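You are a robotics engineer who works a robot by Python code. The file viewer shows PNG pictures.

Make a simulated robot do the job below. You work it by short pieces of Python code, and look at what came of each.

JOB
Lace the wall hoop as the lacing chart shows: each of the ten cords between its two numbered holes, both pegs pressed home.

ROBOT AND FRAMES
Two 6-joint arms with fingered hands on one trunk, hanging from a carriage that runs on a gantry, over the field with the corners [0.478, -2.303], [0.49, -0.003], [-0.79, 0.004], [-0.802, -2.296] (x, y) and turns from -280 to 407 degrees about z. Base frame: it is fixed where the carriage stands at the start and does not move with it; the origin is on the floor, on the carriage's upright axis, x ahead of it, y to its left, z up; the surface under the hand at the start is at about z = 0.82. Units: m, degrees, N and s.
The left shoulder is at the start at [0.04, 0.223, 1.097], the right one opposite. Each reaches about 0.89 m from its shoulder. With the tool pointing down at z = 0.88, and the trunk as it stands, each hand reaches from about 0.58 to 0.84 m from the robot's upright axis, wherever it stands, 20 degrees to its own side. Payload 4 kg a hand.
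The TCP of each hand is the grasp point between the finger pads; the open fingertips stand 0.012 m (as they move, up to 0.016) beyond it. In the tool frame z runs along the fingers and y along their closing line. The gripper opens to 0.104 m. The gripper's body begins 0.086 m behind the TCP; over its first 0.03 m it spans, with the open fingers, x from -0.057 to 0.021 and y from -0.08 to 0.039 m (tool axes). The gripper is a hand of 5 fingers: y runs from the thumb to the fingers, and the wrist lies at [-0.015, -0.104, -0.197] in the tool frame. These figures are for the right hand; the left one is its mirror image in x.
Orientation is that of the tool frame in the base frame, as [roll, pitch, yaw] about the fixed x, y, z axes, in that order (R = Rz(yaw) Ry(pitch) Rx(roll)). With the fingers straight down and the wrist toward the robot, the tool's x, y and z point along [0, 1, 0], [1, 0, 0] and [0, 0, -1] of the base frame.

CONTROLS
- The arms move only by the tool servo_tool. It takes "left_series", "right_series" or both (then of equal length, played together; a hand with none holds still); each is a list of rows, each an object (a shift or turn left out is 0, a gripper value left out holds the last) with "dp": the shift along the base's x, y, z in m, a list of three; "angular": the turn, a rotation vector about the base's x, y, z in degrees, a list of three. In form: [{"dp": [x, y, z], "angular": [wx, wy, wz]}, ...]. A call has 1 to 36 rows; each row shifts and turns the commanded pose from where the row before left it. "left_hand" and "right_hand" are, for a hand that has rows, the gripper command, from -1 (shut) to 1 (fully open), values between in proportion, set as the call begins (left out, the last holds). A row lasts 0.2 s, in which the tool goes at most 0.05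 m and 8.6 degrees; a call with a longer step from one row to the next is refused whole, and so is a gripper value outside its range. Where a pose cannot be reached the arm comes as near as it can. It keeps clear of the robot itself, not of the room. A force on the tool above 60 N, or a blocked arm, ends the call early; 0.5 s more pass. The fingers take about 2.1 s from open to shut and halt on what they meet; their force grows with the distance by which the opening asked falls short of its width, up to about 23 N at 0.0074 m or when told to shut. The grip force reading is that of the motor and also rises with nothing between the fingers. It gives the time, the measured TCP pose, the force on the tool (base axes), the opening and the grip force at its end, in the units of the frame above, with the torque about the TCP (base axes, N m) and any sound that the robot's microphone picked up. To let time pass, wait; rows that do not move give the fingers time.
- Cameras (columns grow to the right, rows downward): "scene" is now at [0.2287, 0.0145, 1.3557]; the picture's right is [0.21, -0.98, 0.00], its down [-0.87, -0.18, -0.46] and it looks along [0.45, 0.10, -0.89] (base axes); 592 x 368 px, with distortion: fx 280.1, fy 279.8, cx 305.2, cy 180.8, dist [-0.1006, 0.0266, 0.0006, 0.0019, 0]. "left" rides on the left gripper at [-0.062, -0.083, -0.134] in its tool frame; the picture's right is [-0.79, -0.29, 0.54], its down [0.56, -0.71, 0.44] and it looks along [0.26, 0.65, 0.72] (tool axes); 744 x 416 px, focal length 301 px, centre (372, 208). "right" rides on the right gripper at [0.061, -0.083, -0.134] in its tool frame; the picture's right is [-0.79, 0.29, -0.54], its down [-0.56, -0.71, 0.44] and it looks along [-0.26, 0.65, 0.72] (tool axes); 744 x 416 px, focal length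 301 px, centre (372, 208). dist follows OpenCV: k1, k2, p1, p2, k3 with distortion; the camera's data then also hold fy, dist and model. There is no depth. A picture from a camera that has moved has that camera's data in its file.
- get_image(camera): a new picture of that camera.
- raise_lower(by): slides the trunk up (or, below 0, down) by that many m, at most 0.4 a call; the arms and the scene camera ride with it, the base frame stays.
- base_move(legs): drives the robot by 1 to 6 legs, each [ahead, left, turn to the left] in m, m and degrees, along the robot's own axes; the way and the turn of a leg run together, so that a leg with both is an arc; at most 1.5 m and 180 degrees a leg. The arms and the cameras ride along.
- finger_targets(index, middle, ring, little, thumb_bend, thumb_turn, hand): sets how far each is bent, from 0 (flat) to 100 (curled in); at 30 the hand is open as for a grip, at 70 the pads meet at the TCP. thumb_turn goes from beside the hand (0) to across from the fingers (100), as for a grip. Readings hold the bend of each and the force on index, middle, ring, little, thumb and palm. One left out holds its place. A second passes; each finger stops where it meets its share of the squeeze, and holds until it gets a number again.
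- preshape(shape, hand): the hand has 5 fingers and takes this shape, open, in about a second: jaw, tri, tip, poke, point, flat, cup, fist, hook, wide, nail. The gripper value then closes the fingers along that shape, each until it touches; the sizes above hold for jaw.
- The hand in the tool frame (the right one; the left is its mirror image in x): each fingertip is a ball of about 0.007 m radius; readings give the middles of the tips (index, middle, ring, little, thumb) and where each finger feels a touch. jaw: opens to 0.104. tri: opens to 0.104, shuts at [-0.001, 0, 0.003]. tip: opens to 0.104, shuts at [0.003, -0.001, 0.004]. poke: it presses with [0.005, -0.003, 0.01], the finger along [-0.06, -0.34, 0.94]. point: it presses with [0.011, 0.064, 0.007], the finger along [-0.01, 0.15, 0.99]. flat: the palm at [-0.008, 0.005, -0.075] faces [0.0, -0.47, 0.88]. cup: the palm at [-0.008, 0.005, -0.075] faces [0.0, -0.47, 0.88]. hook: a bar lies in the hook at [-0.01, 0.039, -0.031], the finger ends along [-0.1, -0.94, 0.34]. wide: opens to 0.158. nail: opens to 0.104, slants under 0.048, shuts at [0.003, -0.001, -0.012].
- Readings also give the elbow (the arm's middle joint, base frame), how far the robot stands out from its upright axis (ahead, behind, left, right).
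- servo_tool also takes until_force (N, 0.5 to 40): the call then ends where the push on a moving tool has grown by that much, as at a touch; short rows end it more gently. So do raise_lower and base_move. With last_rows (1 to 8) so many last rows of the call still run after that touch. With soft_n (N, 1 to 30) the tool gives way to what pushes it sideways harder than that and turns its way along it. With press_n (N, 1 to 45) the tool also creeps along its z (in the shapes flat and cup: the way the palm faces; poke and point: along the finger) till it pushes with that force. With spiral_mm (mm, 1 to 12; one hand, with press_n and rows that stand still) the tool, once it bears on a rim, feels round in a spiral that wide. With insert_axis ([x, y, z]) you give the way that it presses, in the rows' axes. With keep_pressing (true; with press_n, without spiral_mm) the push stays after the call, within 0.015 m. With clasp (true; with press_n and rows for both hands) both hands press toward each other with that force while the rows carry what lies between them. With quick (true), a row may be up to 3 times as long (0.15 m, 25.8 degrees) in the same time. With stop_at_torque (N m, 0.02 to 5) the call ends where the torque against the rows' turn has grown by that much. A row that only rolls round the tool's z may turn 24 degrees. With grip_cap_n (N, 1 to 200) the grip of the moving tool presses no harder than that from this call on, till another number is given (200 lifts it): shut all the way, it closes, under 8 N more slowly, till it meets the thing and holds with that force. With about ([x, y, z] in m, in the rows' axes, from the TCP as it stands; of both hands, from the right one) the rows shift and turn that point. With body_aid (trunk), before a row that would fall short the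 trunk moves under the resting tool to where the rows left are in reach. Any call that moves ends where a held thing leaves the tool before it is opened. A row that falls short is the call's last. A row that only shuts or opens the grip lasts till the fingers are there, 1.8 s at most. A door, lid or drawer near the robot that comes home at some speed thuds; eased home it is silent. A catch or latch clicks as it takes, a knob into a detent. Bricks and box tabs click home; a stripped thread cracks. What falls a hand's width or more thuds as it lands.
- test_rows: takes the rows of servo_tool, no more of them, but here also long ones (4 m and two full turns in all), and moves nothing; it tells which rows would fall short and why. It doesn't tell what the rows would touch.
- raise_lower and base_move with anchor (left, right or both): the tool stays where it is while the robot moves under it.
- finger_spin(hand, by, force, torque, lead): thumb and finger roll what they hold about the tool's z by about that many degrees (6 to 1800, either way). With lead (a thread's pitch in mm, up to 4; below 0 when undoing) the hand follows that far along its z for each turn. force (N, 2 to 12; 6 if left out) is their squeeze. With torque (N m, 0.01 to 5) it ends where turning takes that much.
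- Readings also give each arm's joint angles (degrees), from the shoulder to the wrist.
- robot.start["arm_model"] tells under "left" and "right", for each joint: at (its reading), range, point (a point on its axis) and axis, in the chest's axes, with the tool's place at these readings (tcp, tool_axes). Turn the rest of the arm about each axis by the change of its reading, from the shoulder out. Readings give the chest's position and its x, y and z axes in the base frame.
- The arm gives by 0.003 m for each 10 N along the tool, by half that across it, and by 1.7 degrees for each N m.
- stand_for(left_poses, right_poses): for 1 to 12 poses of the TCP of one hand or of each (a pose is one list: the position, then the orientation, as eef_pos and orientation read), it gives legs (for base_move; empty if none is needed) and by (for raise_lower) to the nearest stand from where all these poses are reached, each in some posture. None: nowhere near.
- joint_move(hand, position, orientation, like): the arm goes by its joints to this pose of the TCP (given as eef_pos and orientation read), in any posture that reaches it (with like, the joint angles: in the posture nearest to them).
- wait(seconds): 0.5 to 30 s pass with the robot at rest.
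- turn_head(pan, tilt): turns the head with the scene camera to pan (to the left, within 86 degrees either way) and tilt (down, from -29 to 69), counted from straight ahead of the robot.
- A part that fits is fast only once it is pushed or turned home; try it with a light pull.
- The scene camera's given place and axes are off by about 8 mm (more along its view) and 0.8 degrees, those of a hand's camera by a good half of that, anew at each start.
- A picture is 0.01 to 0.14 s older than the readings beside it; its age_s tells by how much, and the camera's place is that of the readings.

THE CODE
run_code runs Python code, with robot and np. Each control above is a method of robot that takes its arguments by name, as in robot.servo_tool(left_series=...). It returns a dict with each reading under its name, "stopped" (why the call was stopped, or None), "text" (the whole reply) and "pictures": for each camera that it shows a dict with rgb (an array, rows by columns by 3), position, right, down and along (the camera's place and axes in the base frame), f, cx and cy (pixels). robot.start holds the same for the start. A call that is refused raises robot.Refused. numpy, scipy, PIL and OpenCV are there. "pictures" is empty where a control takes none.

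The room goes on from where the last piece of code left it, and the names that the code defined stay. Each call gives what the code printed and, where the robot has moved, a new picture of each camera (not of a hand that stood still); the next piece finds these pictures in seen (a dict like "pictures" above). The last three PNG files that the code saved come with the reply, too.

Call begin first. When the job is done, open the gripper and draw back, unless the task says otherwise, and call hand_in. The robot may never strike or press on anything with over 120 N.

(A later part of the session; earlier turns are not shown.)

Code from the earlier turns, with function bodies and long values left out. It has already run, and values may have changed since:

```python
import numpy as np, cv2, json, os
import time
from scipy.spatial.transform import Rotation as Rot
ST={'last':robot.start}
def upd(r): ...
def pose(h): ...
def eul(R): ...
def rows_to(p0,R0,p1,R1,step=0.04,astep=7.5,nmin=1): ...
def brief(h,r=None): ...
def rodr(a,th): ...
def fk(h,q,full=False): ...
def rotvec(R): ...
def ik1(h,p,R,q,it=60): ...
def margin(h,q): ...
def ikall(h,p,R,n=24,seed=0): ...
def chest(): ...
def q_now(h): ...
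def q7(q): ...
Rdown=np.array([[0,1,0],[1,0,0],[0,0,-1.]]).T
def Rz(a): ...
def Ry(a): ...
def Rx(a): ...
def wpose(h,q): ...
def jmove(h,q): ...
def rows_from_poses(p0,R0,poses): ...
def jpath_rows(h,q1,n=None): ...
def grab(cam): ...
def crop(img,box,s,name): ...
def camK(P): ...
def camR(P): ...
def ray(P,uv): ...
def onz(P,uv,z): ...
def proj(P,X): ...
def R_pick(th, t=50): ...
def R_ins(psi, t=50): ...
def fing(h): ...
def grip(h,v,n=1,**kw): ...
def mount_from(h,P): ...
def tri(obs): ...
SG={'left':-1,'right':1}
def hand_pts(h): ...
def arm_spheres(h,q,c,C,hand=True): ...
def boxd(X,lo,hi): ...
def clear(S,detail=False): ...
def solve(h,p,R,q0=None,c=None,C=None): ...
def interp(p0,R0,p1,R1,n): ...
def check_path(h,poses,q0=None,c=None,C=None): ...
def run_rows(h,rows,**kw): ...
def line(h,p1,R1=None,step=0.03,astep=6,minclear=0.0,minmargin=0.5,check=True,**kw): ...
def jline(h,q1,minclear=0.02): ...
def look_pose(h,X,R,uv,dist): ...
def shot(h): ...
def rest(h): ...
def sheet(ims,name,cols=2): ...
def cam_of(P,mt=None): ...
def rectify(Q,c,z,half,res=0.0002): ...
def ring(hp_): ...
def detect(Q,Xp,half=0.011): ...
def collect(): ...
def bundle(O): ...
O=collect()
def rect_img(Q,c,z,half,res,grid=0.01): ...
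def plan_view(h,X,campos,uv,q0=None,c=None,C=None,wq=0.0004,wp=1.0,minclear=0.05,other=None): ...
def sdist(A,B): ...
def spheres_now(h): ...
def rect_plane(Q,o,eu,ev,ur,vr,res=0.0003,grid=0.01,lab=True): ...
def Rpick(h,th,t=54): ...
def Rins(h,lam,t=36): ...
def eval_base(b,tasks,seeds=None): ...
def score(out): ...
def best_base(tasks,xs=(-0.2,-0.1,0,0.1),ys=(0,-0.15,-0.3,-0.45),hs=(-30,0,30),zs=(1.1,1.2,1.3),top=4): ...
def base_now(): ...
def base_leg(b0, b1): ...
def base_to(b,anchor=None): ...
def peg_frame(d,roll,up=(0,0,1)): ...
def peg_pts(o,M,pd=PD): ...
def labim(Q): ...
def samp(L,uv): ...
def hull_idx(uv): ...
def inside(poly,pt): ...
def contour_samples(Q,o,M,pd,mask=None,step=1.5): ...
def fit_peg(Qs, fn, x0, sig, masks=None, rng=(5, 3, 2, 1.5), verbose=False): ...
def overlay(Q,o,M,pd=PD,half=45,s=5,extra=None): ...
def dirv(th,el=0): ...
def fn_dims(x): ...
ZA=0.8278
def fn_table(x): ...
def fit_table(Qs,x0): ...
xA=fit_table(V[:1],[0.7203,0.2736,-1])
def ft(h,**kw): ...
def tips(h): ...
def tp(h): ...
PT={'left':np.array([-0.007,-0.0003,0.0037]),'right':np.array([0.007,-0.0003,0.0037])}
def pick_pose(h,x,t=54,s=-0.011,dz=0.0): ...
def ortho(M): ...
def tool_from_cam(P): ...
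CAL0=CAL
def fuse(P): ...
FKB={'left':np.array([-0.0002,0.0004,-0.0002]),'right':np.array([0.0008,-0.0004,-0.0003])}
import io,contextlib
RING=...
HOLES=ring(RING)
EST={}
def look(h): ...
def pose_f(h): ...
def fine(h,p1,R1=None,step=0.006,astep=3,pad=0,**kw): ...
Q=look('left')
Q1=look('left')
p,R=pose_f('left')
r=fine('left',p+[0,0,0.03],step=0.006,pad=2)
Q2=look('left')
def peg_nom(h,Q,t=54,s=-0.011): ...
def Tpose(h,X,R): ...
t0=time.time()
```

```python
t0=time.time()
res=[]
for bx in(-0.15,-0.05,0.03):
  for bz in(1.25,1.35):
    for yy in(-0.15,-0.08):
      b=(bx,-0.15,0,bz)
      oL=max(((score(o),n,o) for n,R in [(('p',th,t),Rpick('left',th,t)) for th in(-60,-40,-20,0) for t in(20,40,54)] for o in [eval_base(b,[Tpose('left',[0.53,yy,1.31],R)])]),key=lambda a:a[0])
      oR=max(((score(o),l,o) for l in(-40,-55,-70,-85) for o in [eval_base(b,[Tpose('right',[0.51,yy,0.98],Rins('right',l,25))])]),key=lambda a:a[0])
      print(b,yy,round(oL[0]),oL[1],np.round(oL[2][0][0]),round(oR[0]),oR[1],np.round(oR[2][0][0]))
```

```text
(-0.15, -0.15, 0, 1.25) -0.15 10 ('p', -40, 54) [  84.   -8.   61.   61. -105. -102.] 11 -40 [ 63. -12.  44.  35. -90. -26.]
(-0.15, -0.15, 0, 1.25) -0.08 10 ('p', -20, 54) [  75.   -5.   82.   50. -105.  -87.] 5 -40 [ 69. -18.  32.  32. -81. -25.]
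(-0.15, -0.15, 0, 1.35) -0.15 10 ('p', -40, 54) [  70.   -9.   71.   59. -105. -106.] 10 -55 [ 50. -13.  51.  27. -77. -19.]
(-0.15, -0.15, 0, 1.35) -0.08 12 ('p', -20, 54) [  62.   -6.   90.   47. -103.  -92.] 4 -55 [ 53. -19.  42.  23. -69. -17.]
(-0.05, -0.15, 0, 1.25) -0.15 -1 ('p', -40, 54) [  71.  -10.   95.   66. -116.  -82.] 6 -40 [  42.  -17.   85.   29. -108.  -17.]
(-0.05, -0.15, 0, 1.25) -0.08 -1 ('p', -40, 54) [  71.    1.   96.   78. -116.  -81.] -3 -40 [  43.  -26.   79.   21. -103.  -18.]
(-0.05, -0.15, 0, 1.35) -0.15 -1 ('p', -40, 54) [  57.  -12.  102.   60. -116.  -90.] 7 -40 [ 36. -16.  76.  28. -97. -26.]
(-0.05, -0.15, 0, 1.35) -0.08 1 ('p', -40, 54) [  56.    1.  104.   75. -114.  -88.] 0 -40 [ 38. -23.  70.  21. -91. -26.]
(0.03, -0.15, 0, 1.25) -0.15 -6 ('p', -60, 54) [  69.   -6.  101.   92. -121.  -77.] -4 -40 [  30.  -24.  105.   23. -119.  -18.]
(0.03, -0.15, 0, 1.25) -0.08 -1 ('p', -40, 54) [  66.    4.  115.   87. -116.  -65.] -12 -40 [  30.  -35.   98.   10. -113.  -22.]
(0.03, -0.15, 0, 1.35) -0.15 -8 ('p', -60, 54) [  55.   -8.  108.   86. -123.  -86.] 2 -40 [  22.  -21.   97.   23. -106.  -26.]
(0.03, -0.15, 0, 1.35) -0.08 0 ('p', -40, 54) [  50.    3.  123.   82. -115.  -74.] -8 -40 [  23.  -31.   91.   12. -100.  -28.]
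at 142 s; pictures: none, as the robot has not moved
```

```python
ft('left',index=78,thumb_bend=78);tp('left')
p,R=pose('left')
line('left',[0.66,0.274,1.03],step=0.02);tp('left')
base_to([-0.15,-0.08,0]);tp('left')
p,R=pose('left');print(p,check_path('left',interp(p,R,[0.47,0.274,1.30],Rpick('left',-10),10)))
line('left',[0.47,0.274,1.30],Rpick('left',-10),step=0.02);tp('left');brief('left')
```

```text
[70.0, 93.0, 95.0, 96.0, 72.0, 98.0] (array([-0.0064,  0.0092,  0.0032]), array([-0.0076, -0.0013,  0.0004])) w 0.0002 ff [0.0, 0.0, 0.0, 0.0, 0.1, 0.0] gf 0.0
[70.0, 93.0, 95.0, 96.0, 72.0, 98.0] (array([-0.0064,  0.0092,  0.0032]), array([-0.0076, -0.0007,  0.    ])) w 0.0002 ff [0.1, 0.0, 0.0, 0.0, 0.0, 0.1] gf 0.0
base [-0.148  -0.0799 -0.1719  1.2951]
[70.0, 93.0, 95.0, 96.0, 72.0, 98.0] (array([-0.0064,  0.0092,  0.0032]), array([-0.0076, -0.0007,  0.    ])) w 0.0002 ff [0.0, 0.0, 0.1, 0.0, 0.0, 0.0] gf 0.0
[0.463  0.2722 1.031 ] {'q': array([ 58.4794,  39.3248,  95.6308,  85.1373, -97.445 , -85.5396]), 'margin': np.float64(17.6), 'clear': np.float64(0.105), 'jump': np.float64(5.0), 'err': np.float64(0.0)}
[70.0, 93.0, 95.0, 96.0, 72.0, 98.0] (array([-0.0064,  0.0092,  0.0032]), array([-0.0076, -0.0007,  0.    ])) w 0.0002 ff [0.0, 0.0, 0.1, 0.0, 0.1, 0.0] gf 0.1
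left t 150.9 pos [0.4714, 0.2746, 1.2987] ori [179.6, -53.9, -9.8] F [0.3, 0.4, -0.1] w 0.0002 gf 0.1 J [58.7, 39.2, 0.0, 95.2, 85.1, -97.6, -85.7] stop None
at 151 s; pictures: scene, right, left
```

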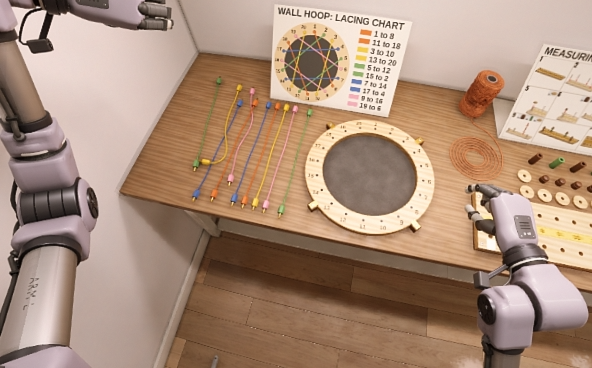

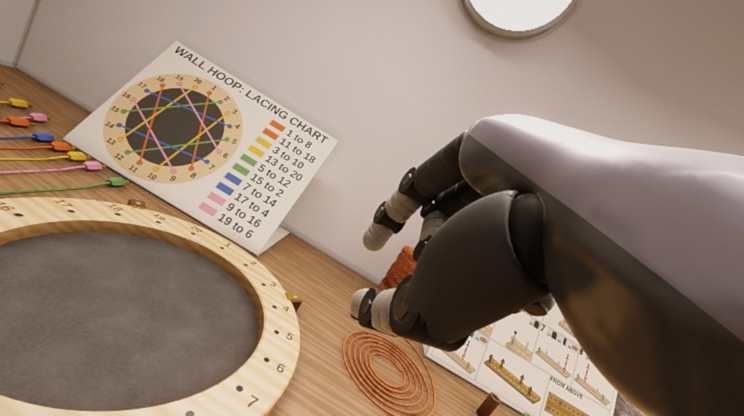

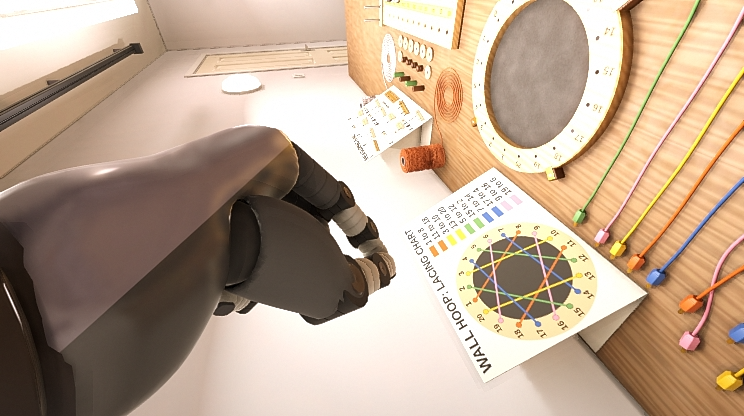

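```python
upd(robot.preshape(shape='tip',hand='left'));grip('left',-0.52,2);tp('left')
line('left',[0.47,0.274,1.05],Rpick('left',0))
def goto_q(h,p,R,seed,minclear=0.02):
    q,e=solve(h,p,R,np.array(seed,float))
    if e>1e-3 or margin(h,q)<1: raise Exception('no ik %s %s'%(q,e))
    return jline(h,q,minclear)
goto_q('left',[0.50,0.32,1.0],Rdown,[35,20,80,20,-75,0])
base_to([0.05,-0.08,0])
line('left',look_pose('left',[0.715,0.275,0.828],Rdown,(500,280),0.24),Rdown);rest('left')
Q=look('left');sheet([rect_img(Q,[0.72,0.28],ZA,0.06,0.0002)],'a.png',1)
```

```text
[61.0, 93.0, 95.0, 96.0, 62.0, 100.0] (array([-0.0069,  0.0186,  0.0037]), array([-0.0006, -0.0199,  0.0032])) w 0.022 ff [0.0, 0.0, 0.1, 0.0, 0.1, 0.0] gf 0.1
base [ 0.0503 -0.0793  0.0172  1.2947]
at 164 s; pictures: scene, right, left, a.png
```

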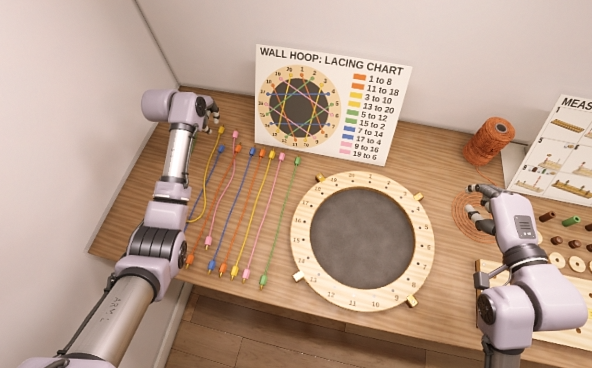

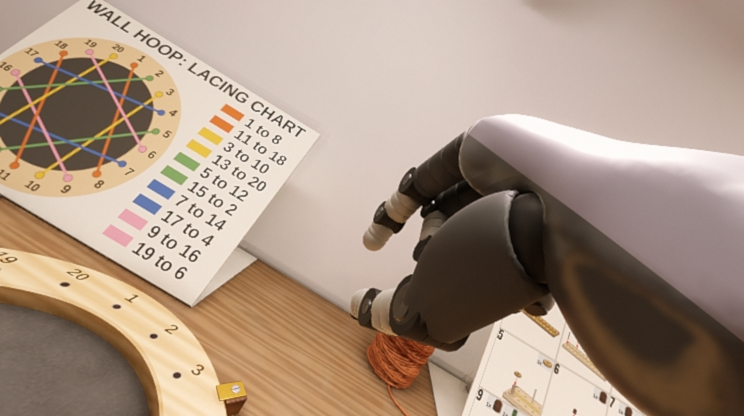

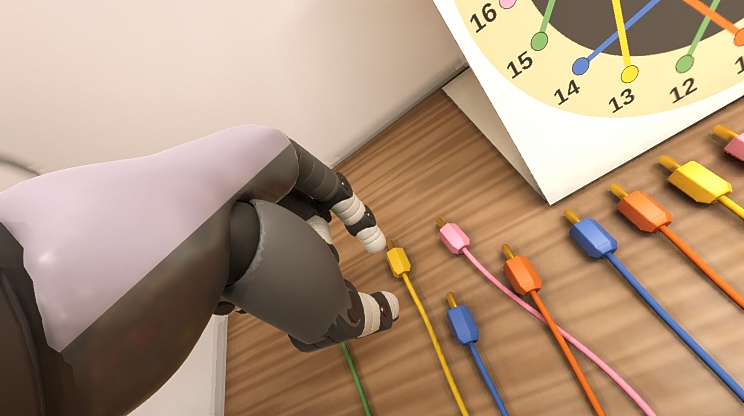

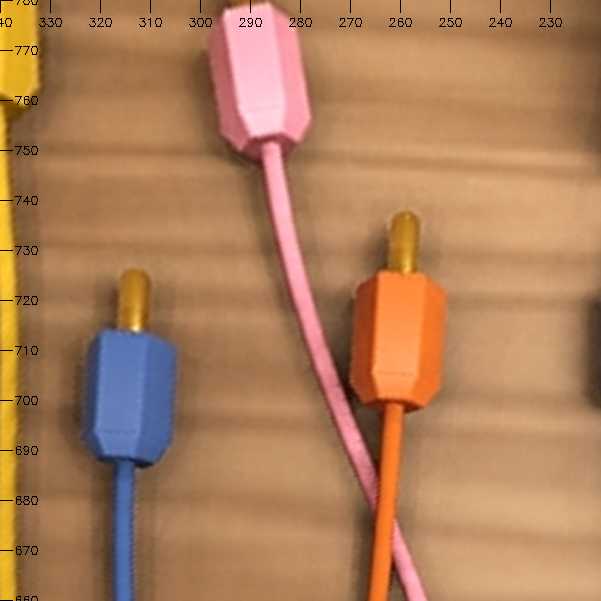

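```python
xA=fit_table([Q],[0.723,0.2597,-3])
def mir(h,v): v=np.array(v,float);v[0]*=-SG[h];return v
IDX=np.array([-0.0068,0.0125,0.0038]);THB=np.array([0.0,-0.0148,0.0028])
def grip_frame(h,t=54,roll=0):
    i,b=mir(h,IDX),mir(h,THB);g=(i-b)/np.linalg.norm(i-b);t=np.radians(t)
    d=mir(h,[np.cos(t),0,np.sin(t)]);d-=g*(d@g);d/=np.linalg.norm(d)
    n=mir(h,[-np.sin(t),0,np.cos(t)]);n-=d*(n@d);n/=np.linalg.norm(n)
    n=rodr(d,np.radians(roll*SG[h]))@n
    return (i+b)/2,g,d,n
def pick_pose(h,x,t=54,s=-0.011,dz=0.0,roll=0):
    m,g,d,n=grip_frame(h,t,roll);D=dirv(x[2]);N=np.array([0,0,-1.])
    R=np.array([D,N,np.cross(D,N)]).T@np.array([d,n,np.cross(d,n)])
    X=np.array([x[0],x[1],0])+D*s;p=X-R@m;p[2]=0.8273+dz-(R@mir(h,IDX))[2]
    return p,R
for roll in(-4,0,4):
    p,R=pick_pose('left',xA,roll=roll);print(roll,p,eul(R),(p+R@IDX)[2],(p+R@THB)[2],(p+R@[-0.072,-0.095,-0.134])[2])
def touch(h):
    return [l for l in ST['last']['text'].split('\n') if l.startswith(h+'_touch') or 'sound' in l or 'heard' in l]
def held(h):
    r=ST['last'];ff=r[h+'_finger forces'];return r[h+'_grip_width']>0.006 and ff[4]>0.8
p,R=pick_pose('left',xA)
line('left',[0.68,0.27,0.97]);goto_q('left',p+[0,0,0.06],R,[25,25,70,75,-62,-128],0.01)
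fine('left',p+[0,0,0.018],R,step=0.012,pad=1)
fine('left',p,R,step=0.003,until_force=2.5);tp('left');print(touch('left'));Q=look('left');print(Q['tp']-p)
sheet([overlay(Q,*fn_table(xA),half=50,s=5,extra=[Q['tp']+Q['tR']@t for t in tips('left')])],'a.png',1)
```

```text
peg [ 0.723   0.2597 -3.7515] 86 0.03 1.0
-4 [0.7113 0.2596 0.8341] [172.82893385530292, -54.74924654451321, 8.476936160317782] 0.8273 0.8314588514775658 0.8452203196086194
0 [0.7112 0.2593 0.835 ] [179.72497492157854, -55.40361984516725, 2.820429434692382] 0.8273 0.8333909518580733 0.8515769850513313
4 [0.7112 0.259  0.8359] [-173.21869188417742, -55.659535705958184, -2.9994510357809694] 0.8273 0.8352933777333885 0.857815375463187
STOPPED stopped in row 7 (left hand): the force on the tool changed by as much as was asked; the commanded pose now lies on the row's line, as far along as the tool got
[61.0, 93.0, 95.0, 96.0, 61.0, 100.0] (array([-0.0075,  0.0195,  0.0041]), array([-0.0006, -0.0199,  0.0032])) w 0.0246 ff [0.7, 0.0, 0.1, 0.2, 0.0, 0.0] gf 0.0
['left_touch: [[-0.0117, 0.02, 0.0118], -, -, -, -]']
[-0.0003 -0.0007  0.0005]
at 175 s; pictures: scene, left, a.png
```

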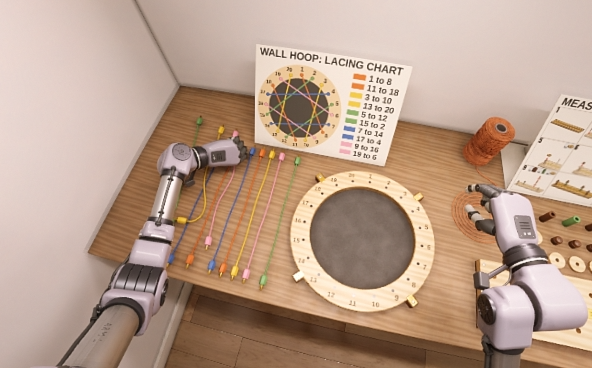

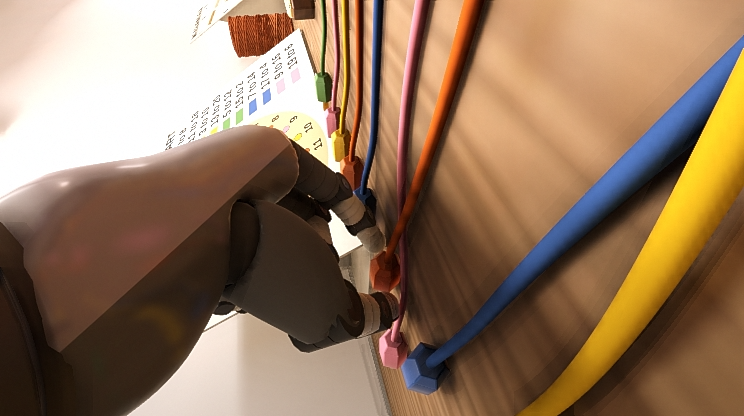

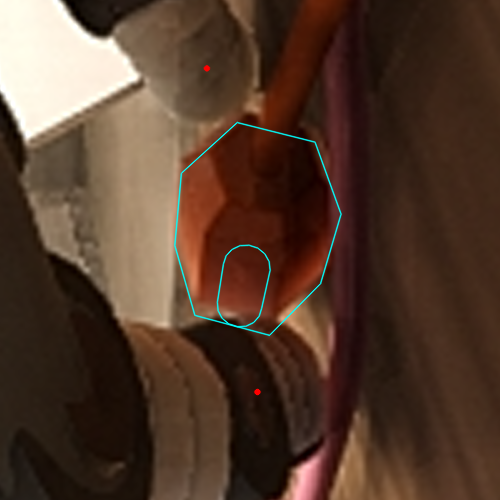

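```python
def peg_nom(h,Q,t=54,s=-0.011):
    m,g,d,n=grip_frame(h,t);i,th=tips(h)
    o=(i+th)/2-d*s;M=np.array([g,np.cross(d,g),d]).T@Rz(30)
    return Q['tp']+Q['tR']@o,Q['tR']@M
ims=[]
def snap(h):
    tp(h);print(touch(h));Q=look(h);ims.append(overlay(Q,*peg_nom(h,Q),half=40,s=4,extra=[Q['tp']+Q['tR']@t for t in tips(h)]))
grip('left',-1,2,grip_cap_n=8);snap('left')
p,R=pose_f('left');fine('left',p+[0,0,0.015],step=0.004,pad=2);snap('left')
for F in(12,18):
    if not held('left'): break
    grip('left',-1,5,grip_cap_n=F);snap('left')
sheet(ims,'a.png',4)
```

```text
[66.0, 97.0, 99.0, 100.0, 65.0, 100.0] (array([-0.0067,  0.0117,  0.0035]), array([ 0.0009, -0.0121,  0.0024])) w 0.0129 ff [4.6, 0.0, 0.0, 0.1, 4.6, 0.1] gf 6.9
['left_touch: [[-0.0068, 0.0067, 0.0058], -, -, -, [-0.0019, -0.0076, 0.0045]]']
STOPPED stopped in row 5 (left hand): the held thing left the tool; the commanded pose is now the measured one
[68.0, 93.0, 95.0, 96.0, 70.0, 100.0] (array([-0.0057,  0.0048,  0.0048]), array([ 0.0003, -0.007 ,  0.0025])) w 0.0 ff [0.0, 0.0, 0.1, 0.1, 0.0, 0.1] gf 4.8
[]
at 178 s; pictures: scene, left, a.png
```

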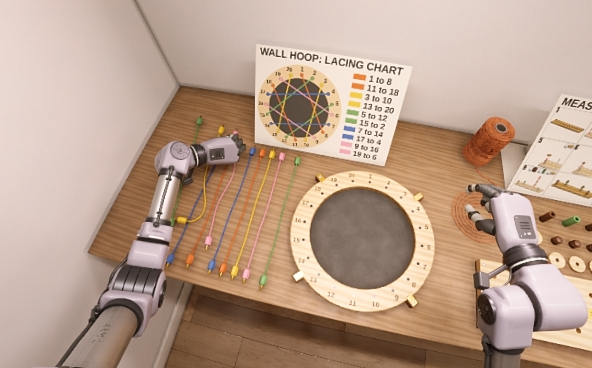

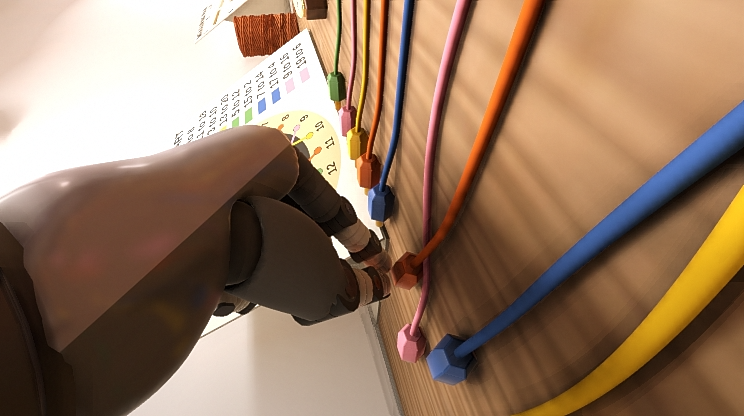

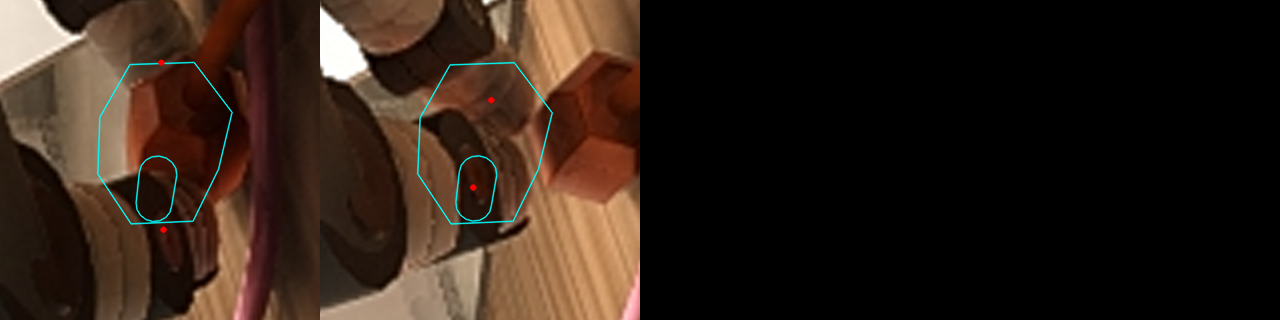

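```python
grip('left',-0.4,2,grip_cap_n=200)
p,R=pose('left');line('left',p+[-0.02,0,0.08])
upd(robot.preshape(shape='nail',hand='left'));grip('left',-0.5,2);tp('left')
goto_q('left',look_pose('left',[0.715,0.265,0.828],Rdown,(500,280),0.24),Rdown,[38,15,70,15,-72,0]);rest('left')
Q=look('left');sheet([rect_img(Q,[0.72,0.26],ZA,0.06,0.0002)],'a.png',1)
NI=np.array([-0.0069,0.0169,-0.0113]);NT=np.array([-0.0005,-0.0189,-0.0129])
def nail_pose(h,x,t=15,s=-0.011,z=0.828,flip=False):
    i,b=mir(h,NI),mir(h,NT);g=(i-b)/np.linalg.norm(i-b);t=np.radians(t)
    n=mir(h,[-np.sin(t),0,np.cos(t)]);n-=g*(n@g);n/=np.linalg.norm(n)
    D=dirv(x[2]+(180 if flip else 0));G=np.cross([0,0,1.],D)*SG[h];N=np.array([0,0,-1.])
    R=np.array([G,N,np.cross(G,N)]).T@np.array([g,n,np.cross(g,n)])
    X=np.array([x[0],x[1],z])+dirv(x[2])*s
    return X-R@((i+b)/2),R
p,R=nail_pose('left',[0.723,0.26,0]);print(p,eul(R))
best_base([('left',p,R)],xs=(-0.05,0.05,0.1),ys=(0,-0.08,-0.2),hs=(-20,0),zs=(1.2,1.3),top=3);print(eval_base(base_now(),[('left',p,R)]))
p,R=nail_pose('left',[0.335,0.18,180],t=5,flip=True);print(p,eul(R))
L=best_base([('left',p,R)],xs=(-0.3,-0.2,-0.1),ys=(0,-0.1,-0.2),hs=(-20,0),zs=(1.2,1.3),top=3)
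```

```text
[72.0, 93.0, 95.0, 96.0, 50.0, 100.0] (array([-0.007 ,  0.0178, -0.012 ]), array([-0.0008, -0.0201, -0.0121])) w 0.0245 ff [0.0, 0.1, 0.0, 0.0, 0.0, 0.1] gf 0.0
[0.7188 0.2591 0.8173] [174.86216774068322, -14.140581628699117, 10.445756923684323]
35 (0.05, 0, -20, 1.2) [[18, 45, 85, 77, -74, -69]] [np.float64(0.098)]
35 (0.05, 0, -20, 1.3) [[20, 37, 69, 73, -70, -84]] [np.float64(0.098)]
35 (0.05, -0.08, -20, 1.2) [[18, 53, 75, 87, -74, -80]] [np.float64(0.098)]
[(array([  46.764 ,   16.3781,   41.2933,   53.852 ,  -81.3944, -102.1354]), np.float64(0.02230142605854656), np.float64(33.60559279310975), np.float64(0.10929011875789778))]
[0.3508 0.1791 0.8163] [176.65176587447579, -4.410301494647993, 10.156242101134405]
35 (-0.3, 0, -20, 1.3) [[24, 28, 72, 62, -79, -71]] [np.float64(0.101)]
35 (-0.3, -0.1, -20, 1.3) [[24, 38, 62, 73, -79, -81]] [np.float64(0.101)]
35 (-0.2, 0, -20, 1.3) [[2, 34, 99, 65, -73, -59]] [np.float64(0.101)]
at 190 s; pictures: scene, left, a.png
```

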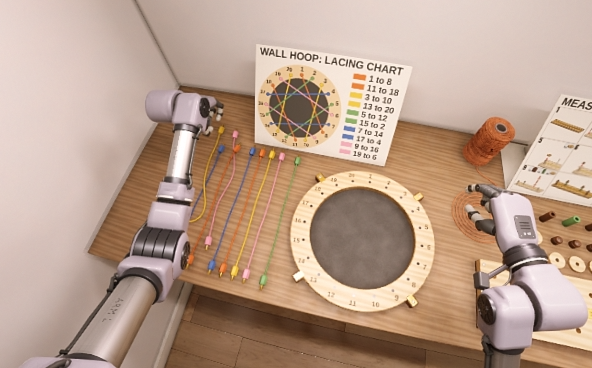

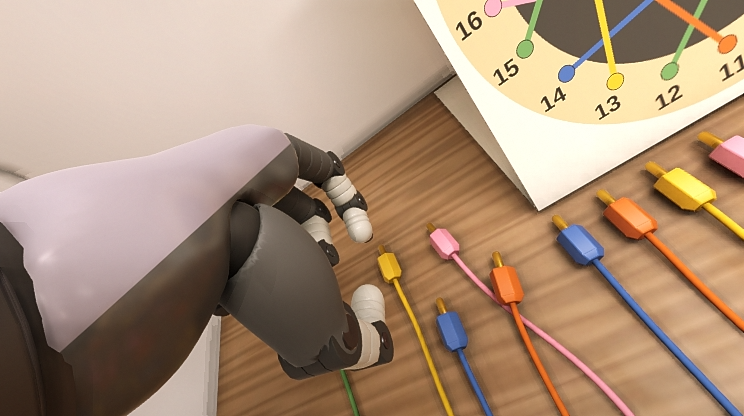

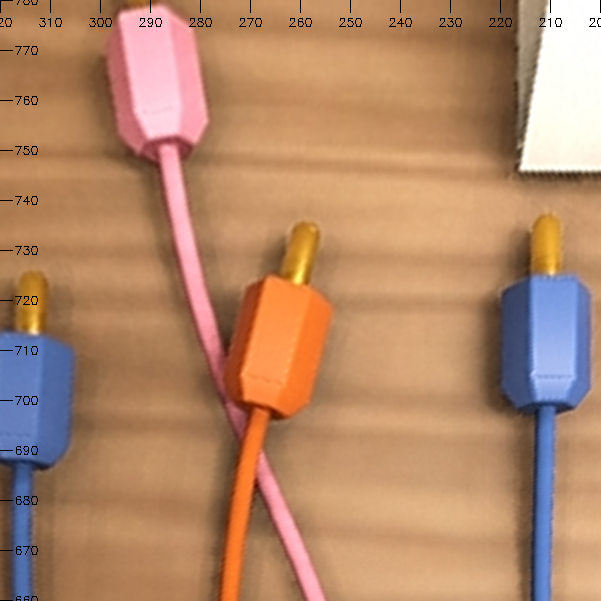

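```python
for yy in(0.06,0.18,0.277,0.37):
    p,R=nail_pose('left',[0.335,yy,180],t=5,flip=True)
    best_base([('left',p,R)],xs=(-0.3,-0.2),ys=(0,-0.1,-0.2,-0.3),hs=(0,),zs=(1.2,1.3),top=2)
p,R=pose('left');line('left',p+[0,0,0.06])
base_to([-0.25,-0.08,0])
line('left',look_pose('left',[0.35,0.277,0.828],Rdown,(500,280),0.24),Rdown);rest('left')
Q=look('left');sheet([rect_img(Q,[0.36,0.277],ZA,0.07,0.0002)],'a.png',1)
```

```text
23.8 (-0.2, -0.3, 0, 1.3) [[32, 23, 62, 60, -91, -90]] [np.float64(0.101)]
23.8 (-0.2, -0.2, 0, 1.3) [[27, 13, 74, 51, -91, -80]] [np.float64(0.101)]
23.9 (-0.2, 0, 0, 1.3) [[25, 3, 78, 42, -91, -77]] [np.float64(0.101)]
23.8 (-0.2, -0.1, 0, 1.3) [[27, 15, 73, 53, -91, -82]] [np.float64(0.101)]
23.8 (-0.2, 0, 0, 1.3) [[27, 15, 73, 53, -91, -82]] [np.float64(0.101)]
23.8 (-0.2, -0.1, 0, 1.3) [[33, 24, 58, 61, -91, -92]] [np.float64(0.101)]
9.8 (-0.2, -0.1, 0, 1.2) [[43, 35, 55, 67, -102, -92]] [np.float64(0.024)]
9.8 (-0.2, 0, 0, 1.3) [[33, 24, 60, 60, -91, -91]] [np.float64(0.024)]
base [-0.2508 -0.08   -0.0745  1.2952]
at 194 s; pictures: scene, right, left, a.png
```

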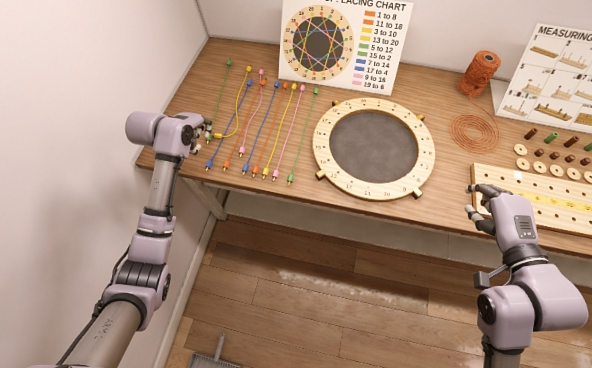

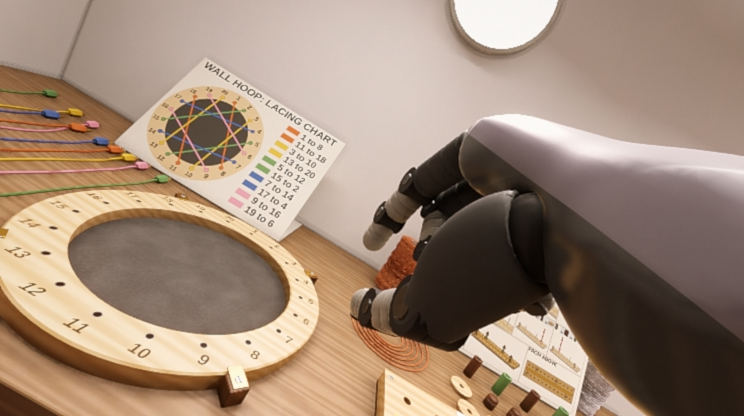

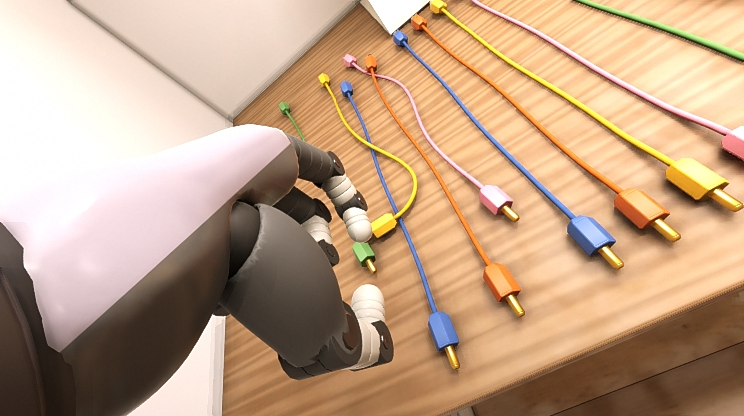

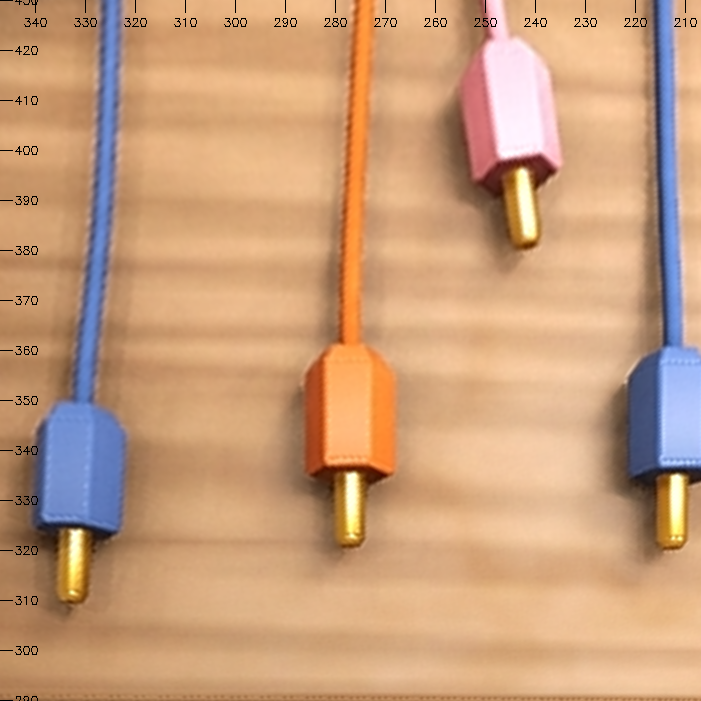

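```python
xA=fit_table([Q],[0.335,0.277,180])
base_to([-0.2,-0.06,0])
p,R=nail_pose('left',xA,t=3,flip=True)
goto_q('left',p+[0,0,0.06],R,[28,20,70,55,-90,-85],0.01)
grip('left',-0.48,1);tp('left')
fine('left',p+[0,0,0.018],R,step=0.012,pad=1)
fine('left',p+[0,0,-0.003],R,step=0.002,until_force=2.5);tp('left');print(touch('left'));Q=look('left');print(Q['tp']-p)
ims=[overlay(Q,*fn_table(xA),half=50,s=4,extra=[Q['tp']+Q['tR']@t for t in tips('left')])]
r=grip('left',-1,6,grip_cap_n=5,press_n=3);brief('left');tp('left');print(touch('left'));Q=look('left');print(Q['tp']-p)
ims.append(overlay(Q,*fn_table(xA),half=50,s=4,extra=[Q['tp']+Q['tR']@t for t in tips('left')]))
p1,_=pose_f('left');fine('left',p1+[0.003,0,0.025],step=0.006,pad=3);tp('left');print(touch('left'));Q=look('left')
o,M,_=fn_table(xA);ims.append(overlay(Q,o+Q['tp']-p1,M,half=50,s=4,extra=[Q['tp']+Q['tR']@t for t in tips('left')]))
sheet(ims,'a.png',3)
```

```text
peg [  0.3353   0.2772 179.2996] 88 0.16 0.89
base [-0.2    -0.0598 -0.0115  1.2941]
[71.0, 93.0, 95.0, 96.0, 50.0, 100.0] (array([-0.0084,  0.0203, -0.0124]), array([ 0.0006, -0.0206, -0.0131])) w 0.0273 ff [0.0, 0.0, 0.1, 0.0, 0.0, 0.1] gf 0.1
STOPPED stopped in row 11 (left hand): the force on the tool changed by as much as was asked; the commanded pose now lies on the row's line, as far along as the tool got
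[71.0, 93.0, 95.0, 96.0, 50.0, 100.0] (array([-0.0084,  0.0203, -0.0124]), array([ 0.0006, -0.0206, -0.0131])) w 0.0275 ff [0.0, 0.0, 0.0, 0.0, 1.4, 0.1] gf 0.0
['left_touch: [-, -, -, -, [-0.0046, -0.017, -0.0047]]']
[ 0.0008  0.0006 -0.0003]
left t 207.3 pos [0.3508, 0.2755, 0.816] ori [177.4, -2.8, 9.4] F [-0.6, 1.4, 3.4] w 0.0141 gf 4.4 J [31.8, 20.5, 0.0, 64.1, 57.1, -93.2, -86.6] stop None
[74.0, 100.0, 100.0, 100.0, 50.0, 100.0] (array([-0.0076,  0.0113, -0.0118]), array([ 0.0009, -0.0161, -0.0136])) w 0.0141 ff [4.1, 0.0, 0.0, 0.0, 6.6, 0.0] gf 4.4
['left_touch: [[-0.0054, 0.0074, -0.0133], -, -, -, [-0.0027, -0.0119, -0.0108]]']
[ 0.0003  0.0002 -0.0009]
[73.0, 100.0, 100.0, 100.0, 50.0, 100.0] (array([-0.0076,  0.0113, -0.0118]), array([-0.0005, -0.0151, -0.0134])) w 0.0134 ff [3.9, 0.1, 0.1, 0.0, 3.9, 0.0] gf 4.5
['left_touch: [[-0.0061, 0.0066, -0.0125], -, -, -, [-0.0018, -0.0098, -0.0132]]']
at 209 s; pictures: scene, right, left, a.png
```

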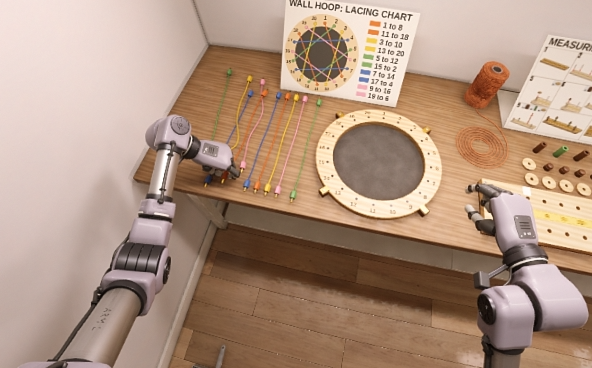

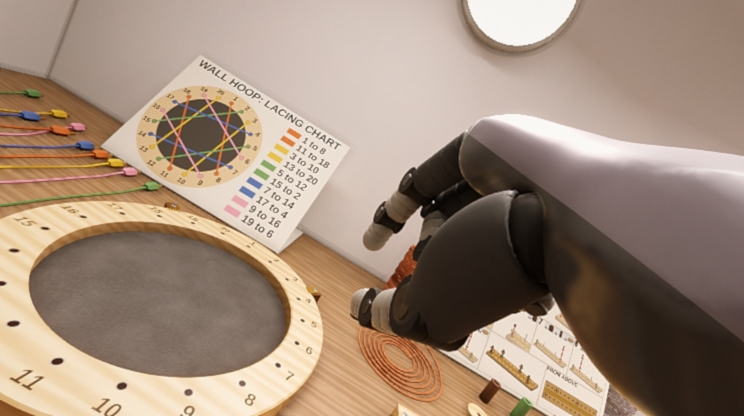

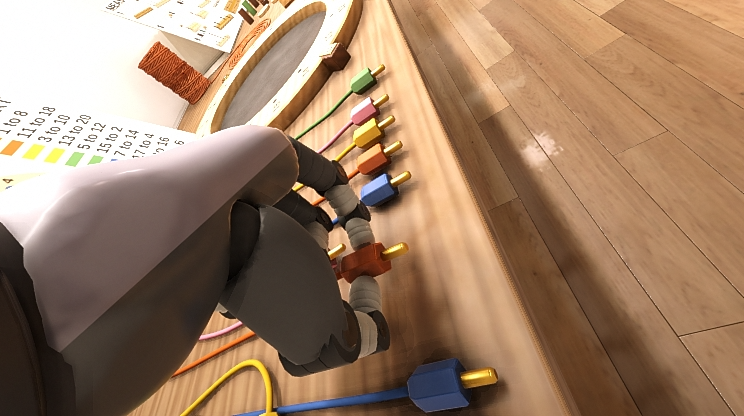

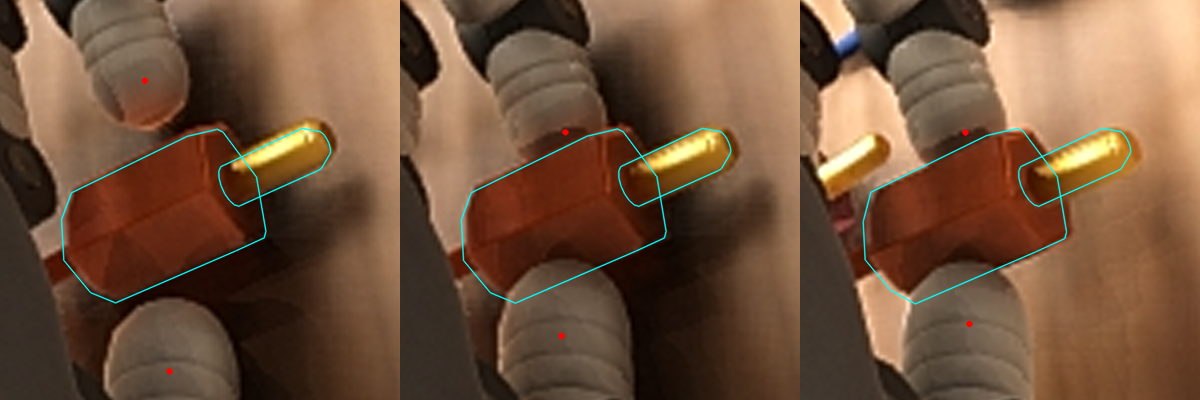

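```python
def need(h):
    if not held(h): tp(h);raise Exception(h+' lost the peg')
p,R=pose('left')
line('left',[0.40,0.276,0.96],Rz(-55)@Ry(-10)@Rdown,step=0.015,astep=4);need('left');tp('left')
line('left',[0.50,0.27,1.10],Rz(-30)@Ry(-35)@Rdown,step=0.015,astep=4);need('left');tp('left')
line('left',[0.53,0.25,1.27],Rz(-20)@Ry(-55)@Rdown,step=0.015,astep=4);need('left');tp('left');brief('left')
upd(robot.wait(seconds=2));need('left')
```

```text
[74.0, 100.0, 100.0, 100.0, 50.0, 100.0] (array([-0.0067,  0.011 , -0.0132]), array([ 0.0019, -0.0173, -0.0134])) w 0.0132 ff [3.7, 0.0, 0.2, 0.0, 3.7, 0.0] gf 5.0
[73.0, 100.0, 100.0, 100.0, 50.0, 100.0] (array([-0.0075,  0.0125, -0.0109]), array([ 0.0001, -0.016 , -0.0131])) w 0.0125 ff [3.8, 0.1, 0.0, 0.0, 3.8, 0.0] gf 5.1
[74.0, 100.0, 100.0, 100.0, 50.0, 100.0] (array([-0.0072,  0.0128, -0.0127]), array([ 0.0001, -0.016 , -0.0131])) w 0.0129 ff [4.0, 0.0, 0.1, 0.1, 4.1, 0.0] gf 4.6
left t 217.0 pos [0.5301, 0.2507, 1.2695] ori [124.9, -0.1, 70.0] F [0.1, -0.2, -0.6] w 0.0129 gf 4.6 J [44.9, 20.6, 0.0, 96.5, 44.6, -50.8, -13.2] stop None
at 219 s; pictures: scene, left
```

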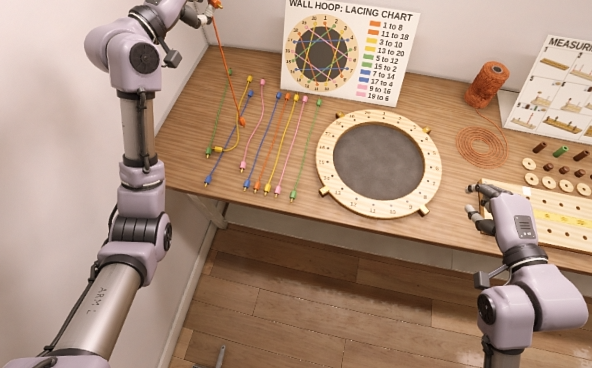

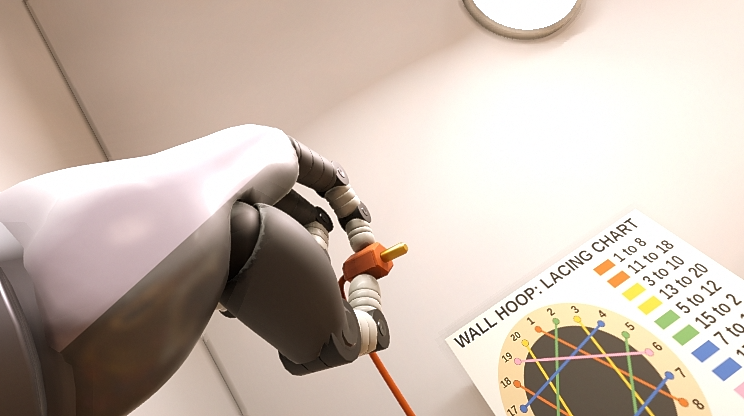

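```python
base_to([-0.17,-0.13,0]);need('left')
for yaw in(-20,-35,-50):
  for pit in(-45,-60):
    print(yaw,pit,eval_base(base_now(),[('left',np.array([0.52,-0.12,1.30]),Rz(yaw)@Ry(pit)@Rdown)])[0])
for lam in(-50,-65,-80):
    print(lam,eval_base(base_now(),[('right',np.array([0.51,-0.12,0.95]),Rins('right',lam,22))])[0])
```

```text
base [-0.1692 -0.1297 -0.0115  1.2955]
-20 -45 (array([ 51.142 , -32.8206,  96.5823,  -9.6598, -68.0866, -15.3646]), np.float64(2.1118541810753772e-06), np.float64(-9.820640788754133), np.float64(0.3027000936245011))
-20 -60 (array([ 42.1357, -34.521 , 102.003 ,  -1.7525, -51.3253, -24.1512]), np.float64(5.447161581517929e-09), np.float64(-11.521014191111675), np.float64(0.2924689101620554))
-35 -45 (array([ 53.707 , -22.5063,  97.1389,  14.5298, -75.3016, -19.4877]), np.float64(2.037822191450164e-08), np.float64(0.4936603012787657), np.float64(0.2838358734673812))
-35 -60 (array([ 45.2096, -22.3946, 102.4124,  23.0418, -60.0134, -26.0773]), np.float64(5.578802561558157e-07), np.float64(0.6053685078072988), np.float64(0.26258854882752447))
-50 -45 (array([ 57.3671, -12.6563,  92.0433,  38.1984, -78.5288, -23.7889]), np.float64(5.58173437674515e-08), np.float64(10.343663869554376), np.float64(0.2817433361255553))
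-50 -60 (array([ 49.4299, -11.0708,  96.813 ,  48.06  , -63.9236, -29.4406]), np.float64(3.673062545594456e-08), np.float64(11.929193053777936), np.float64(0.2533774214391599))
-50 (array([ 57.278 , -14.3639,  41.5841,  27.1269, -75.479 , -23.3076]), np.float64(1.0397016358701418e-07), np.float64(8.636064014709461), np.float64(0.22162176200741462))
-65 (array([ 48.1709, -17.5299,  56.7052,  15.614 , -73.6905,  -7.7802]), np.float64(1.7853788100319987e-06), np.float64(5.47012493822109), np.float64(0.22162205127211704))
-80 (array([ 42.425 , -21.4985,  64.0596,   2.2835, -69.8621,   6.7197]), np.float64(5.508283365006523e-07), np.float64(1.5015091749904457), np.float64(0.21442199546927537))
at 225 s; pictures: scene, right, left
```

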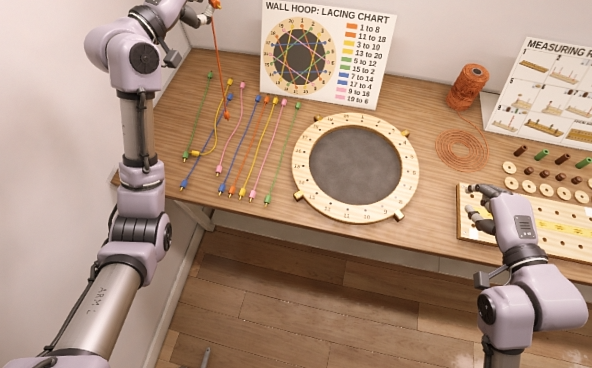

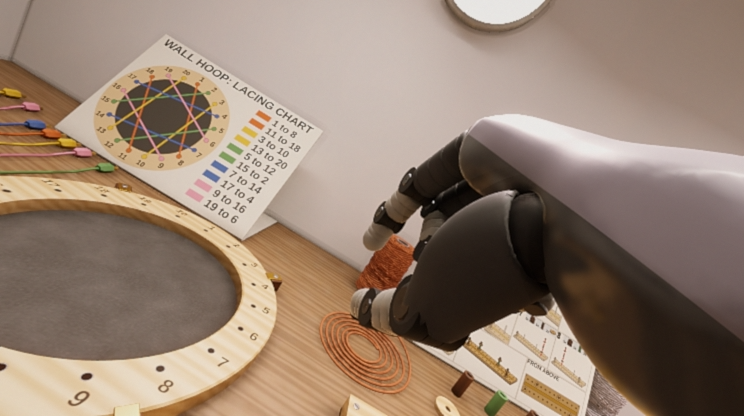

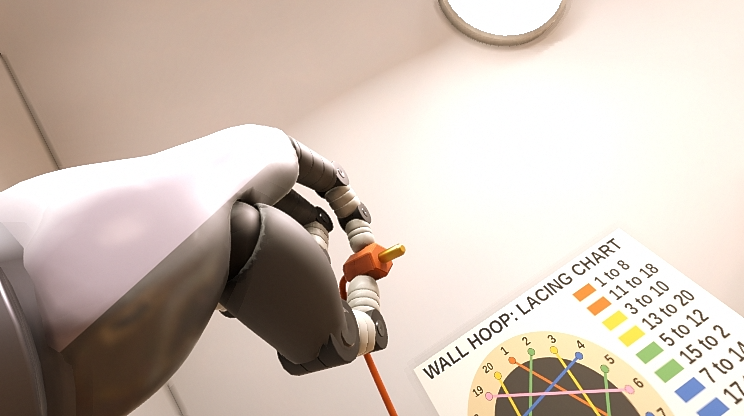

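```python
line('left',[0.50,-0.155,1.31],Rz(-62)@Ry(-55)@Rdown,step=0.02,astep=4);need('left');brief('left')
upd(robot.preshape(shape='tri',hand='right'));grip('right',-0.25,1);tp('right')
RB=Rins('right',-60,22)
goto_q('right',np.array([0.50,-0.16,0.96])+dirv(-60)*0.08,RB,[50,-5,55,25,-75,-10]);brief('right')
upd(robot.wait(seconds=2));need('left')
ims=[]
for k in range(4):
    upd(robot.wait(seconds=0.5));ims.append(look('right'))
sheet([Q['rgb'][100:416,150:500] for Q in ims],'a.png',4)
```

```text
left t 232.4 pos [0.5015, -0.1568, 1.3101] ori [125.1, 0.0, 28.0] F [-0.2, 0.6, 0.7] w 0.0109 gf 5.3 J [55.7, -11.1, 0.0, 90.4, 55.9, -73.2, -31.0] stop None
[55.0, 55.0, 95.0, 96.0, 55.0, 100.0] (array([0.0076, 0.0271, 0.0038]), array([ 0.0005, -0.0279,  0.0029])) w 0.0399 ff [0.1, 0.0, 0.0, 0.1, 0.1, 0.0] gf 0.1
right t 241.1 pos [0.5388, -0.2286, 0.9598] ori [180.0, -21.8, 119.9] F [-0.7, 0.5, 0.2] w 0.0402 gf 0.0 J [56.6, -4.8, 0.0, 46.1, 30.6, -76.6, -19.4] stop None
at 245 s; pictures: scene, right, left, a.png
```

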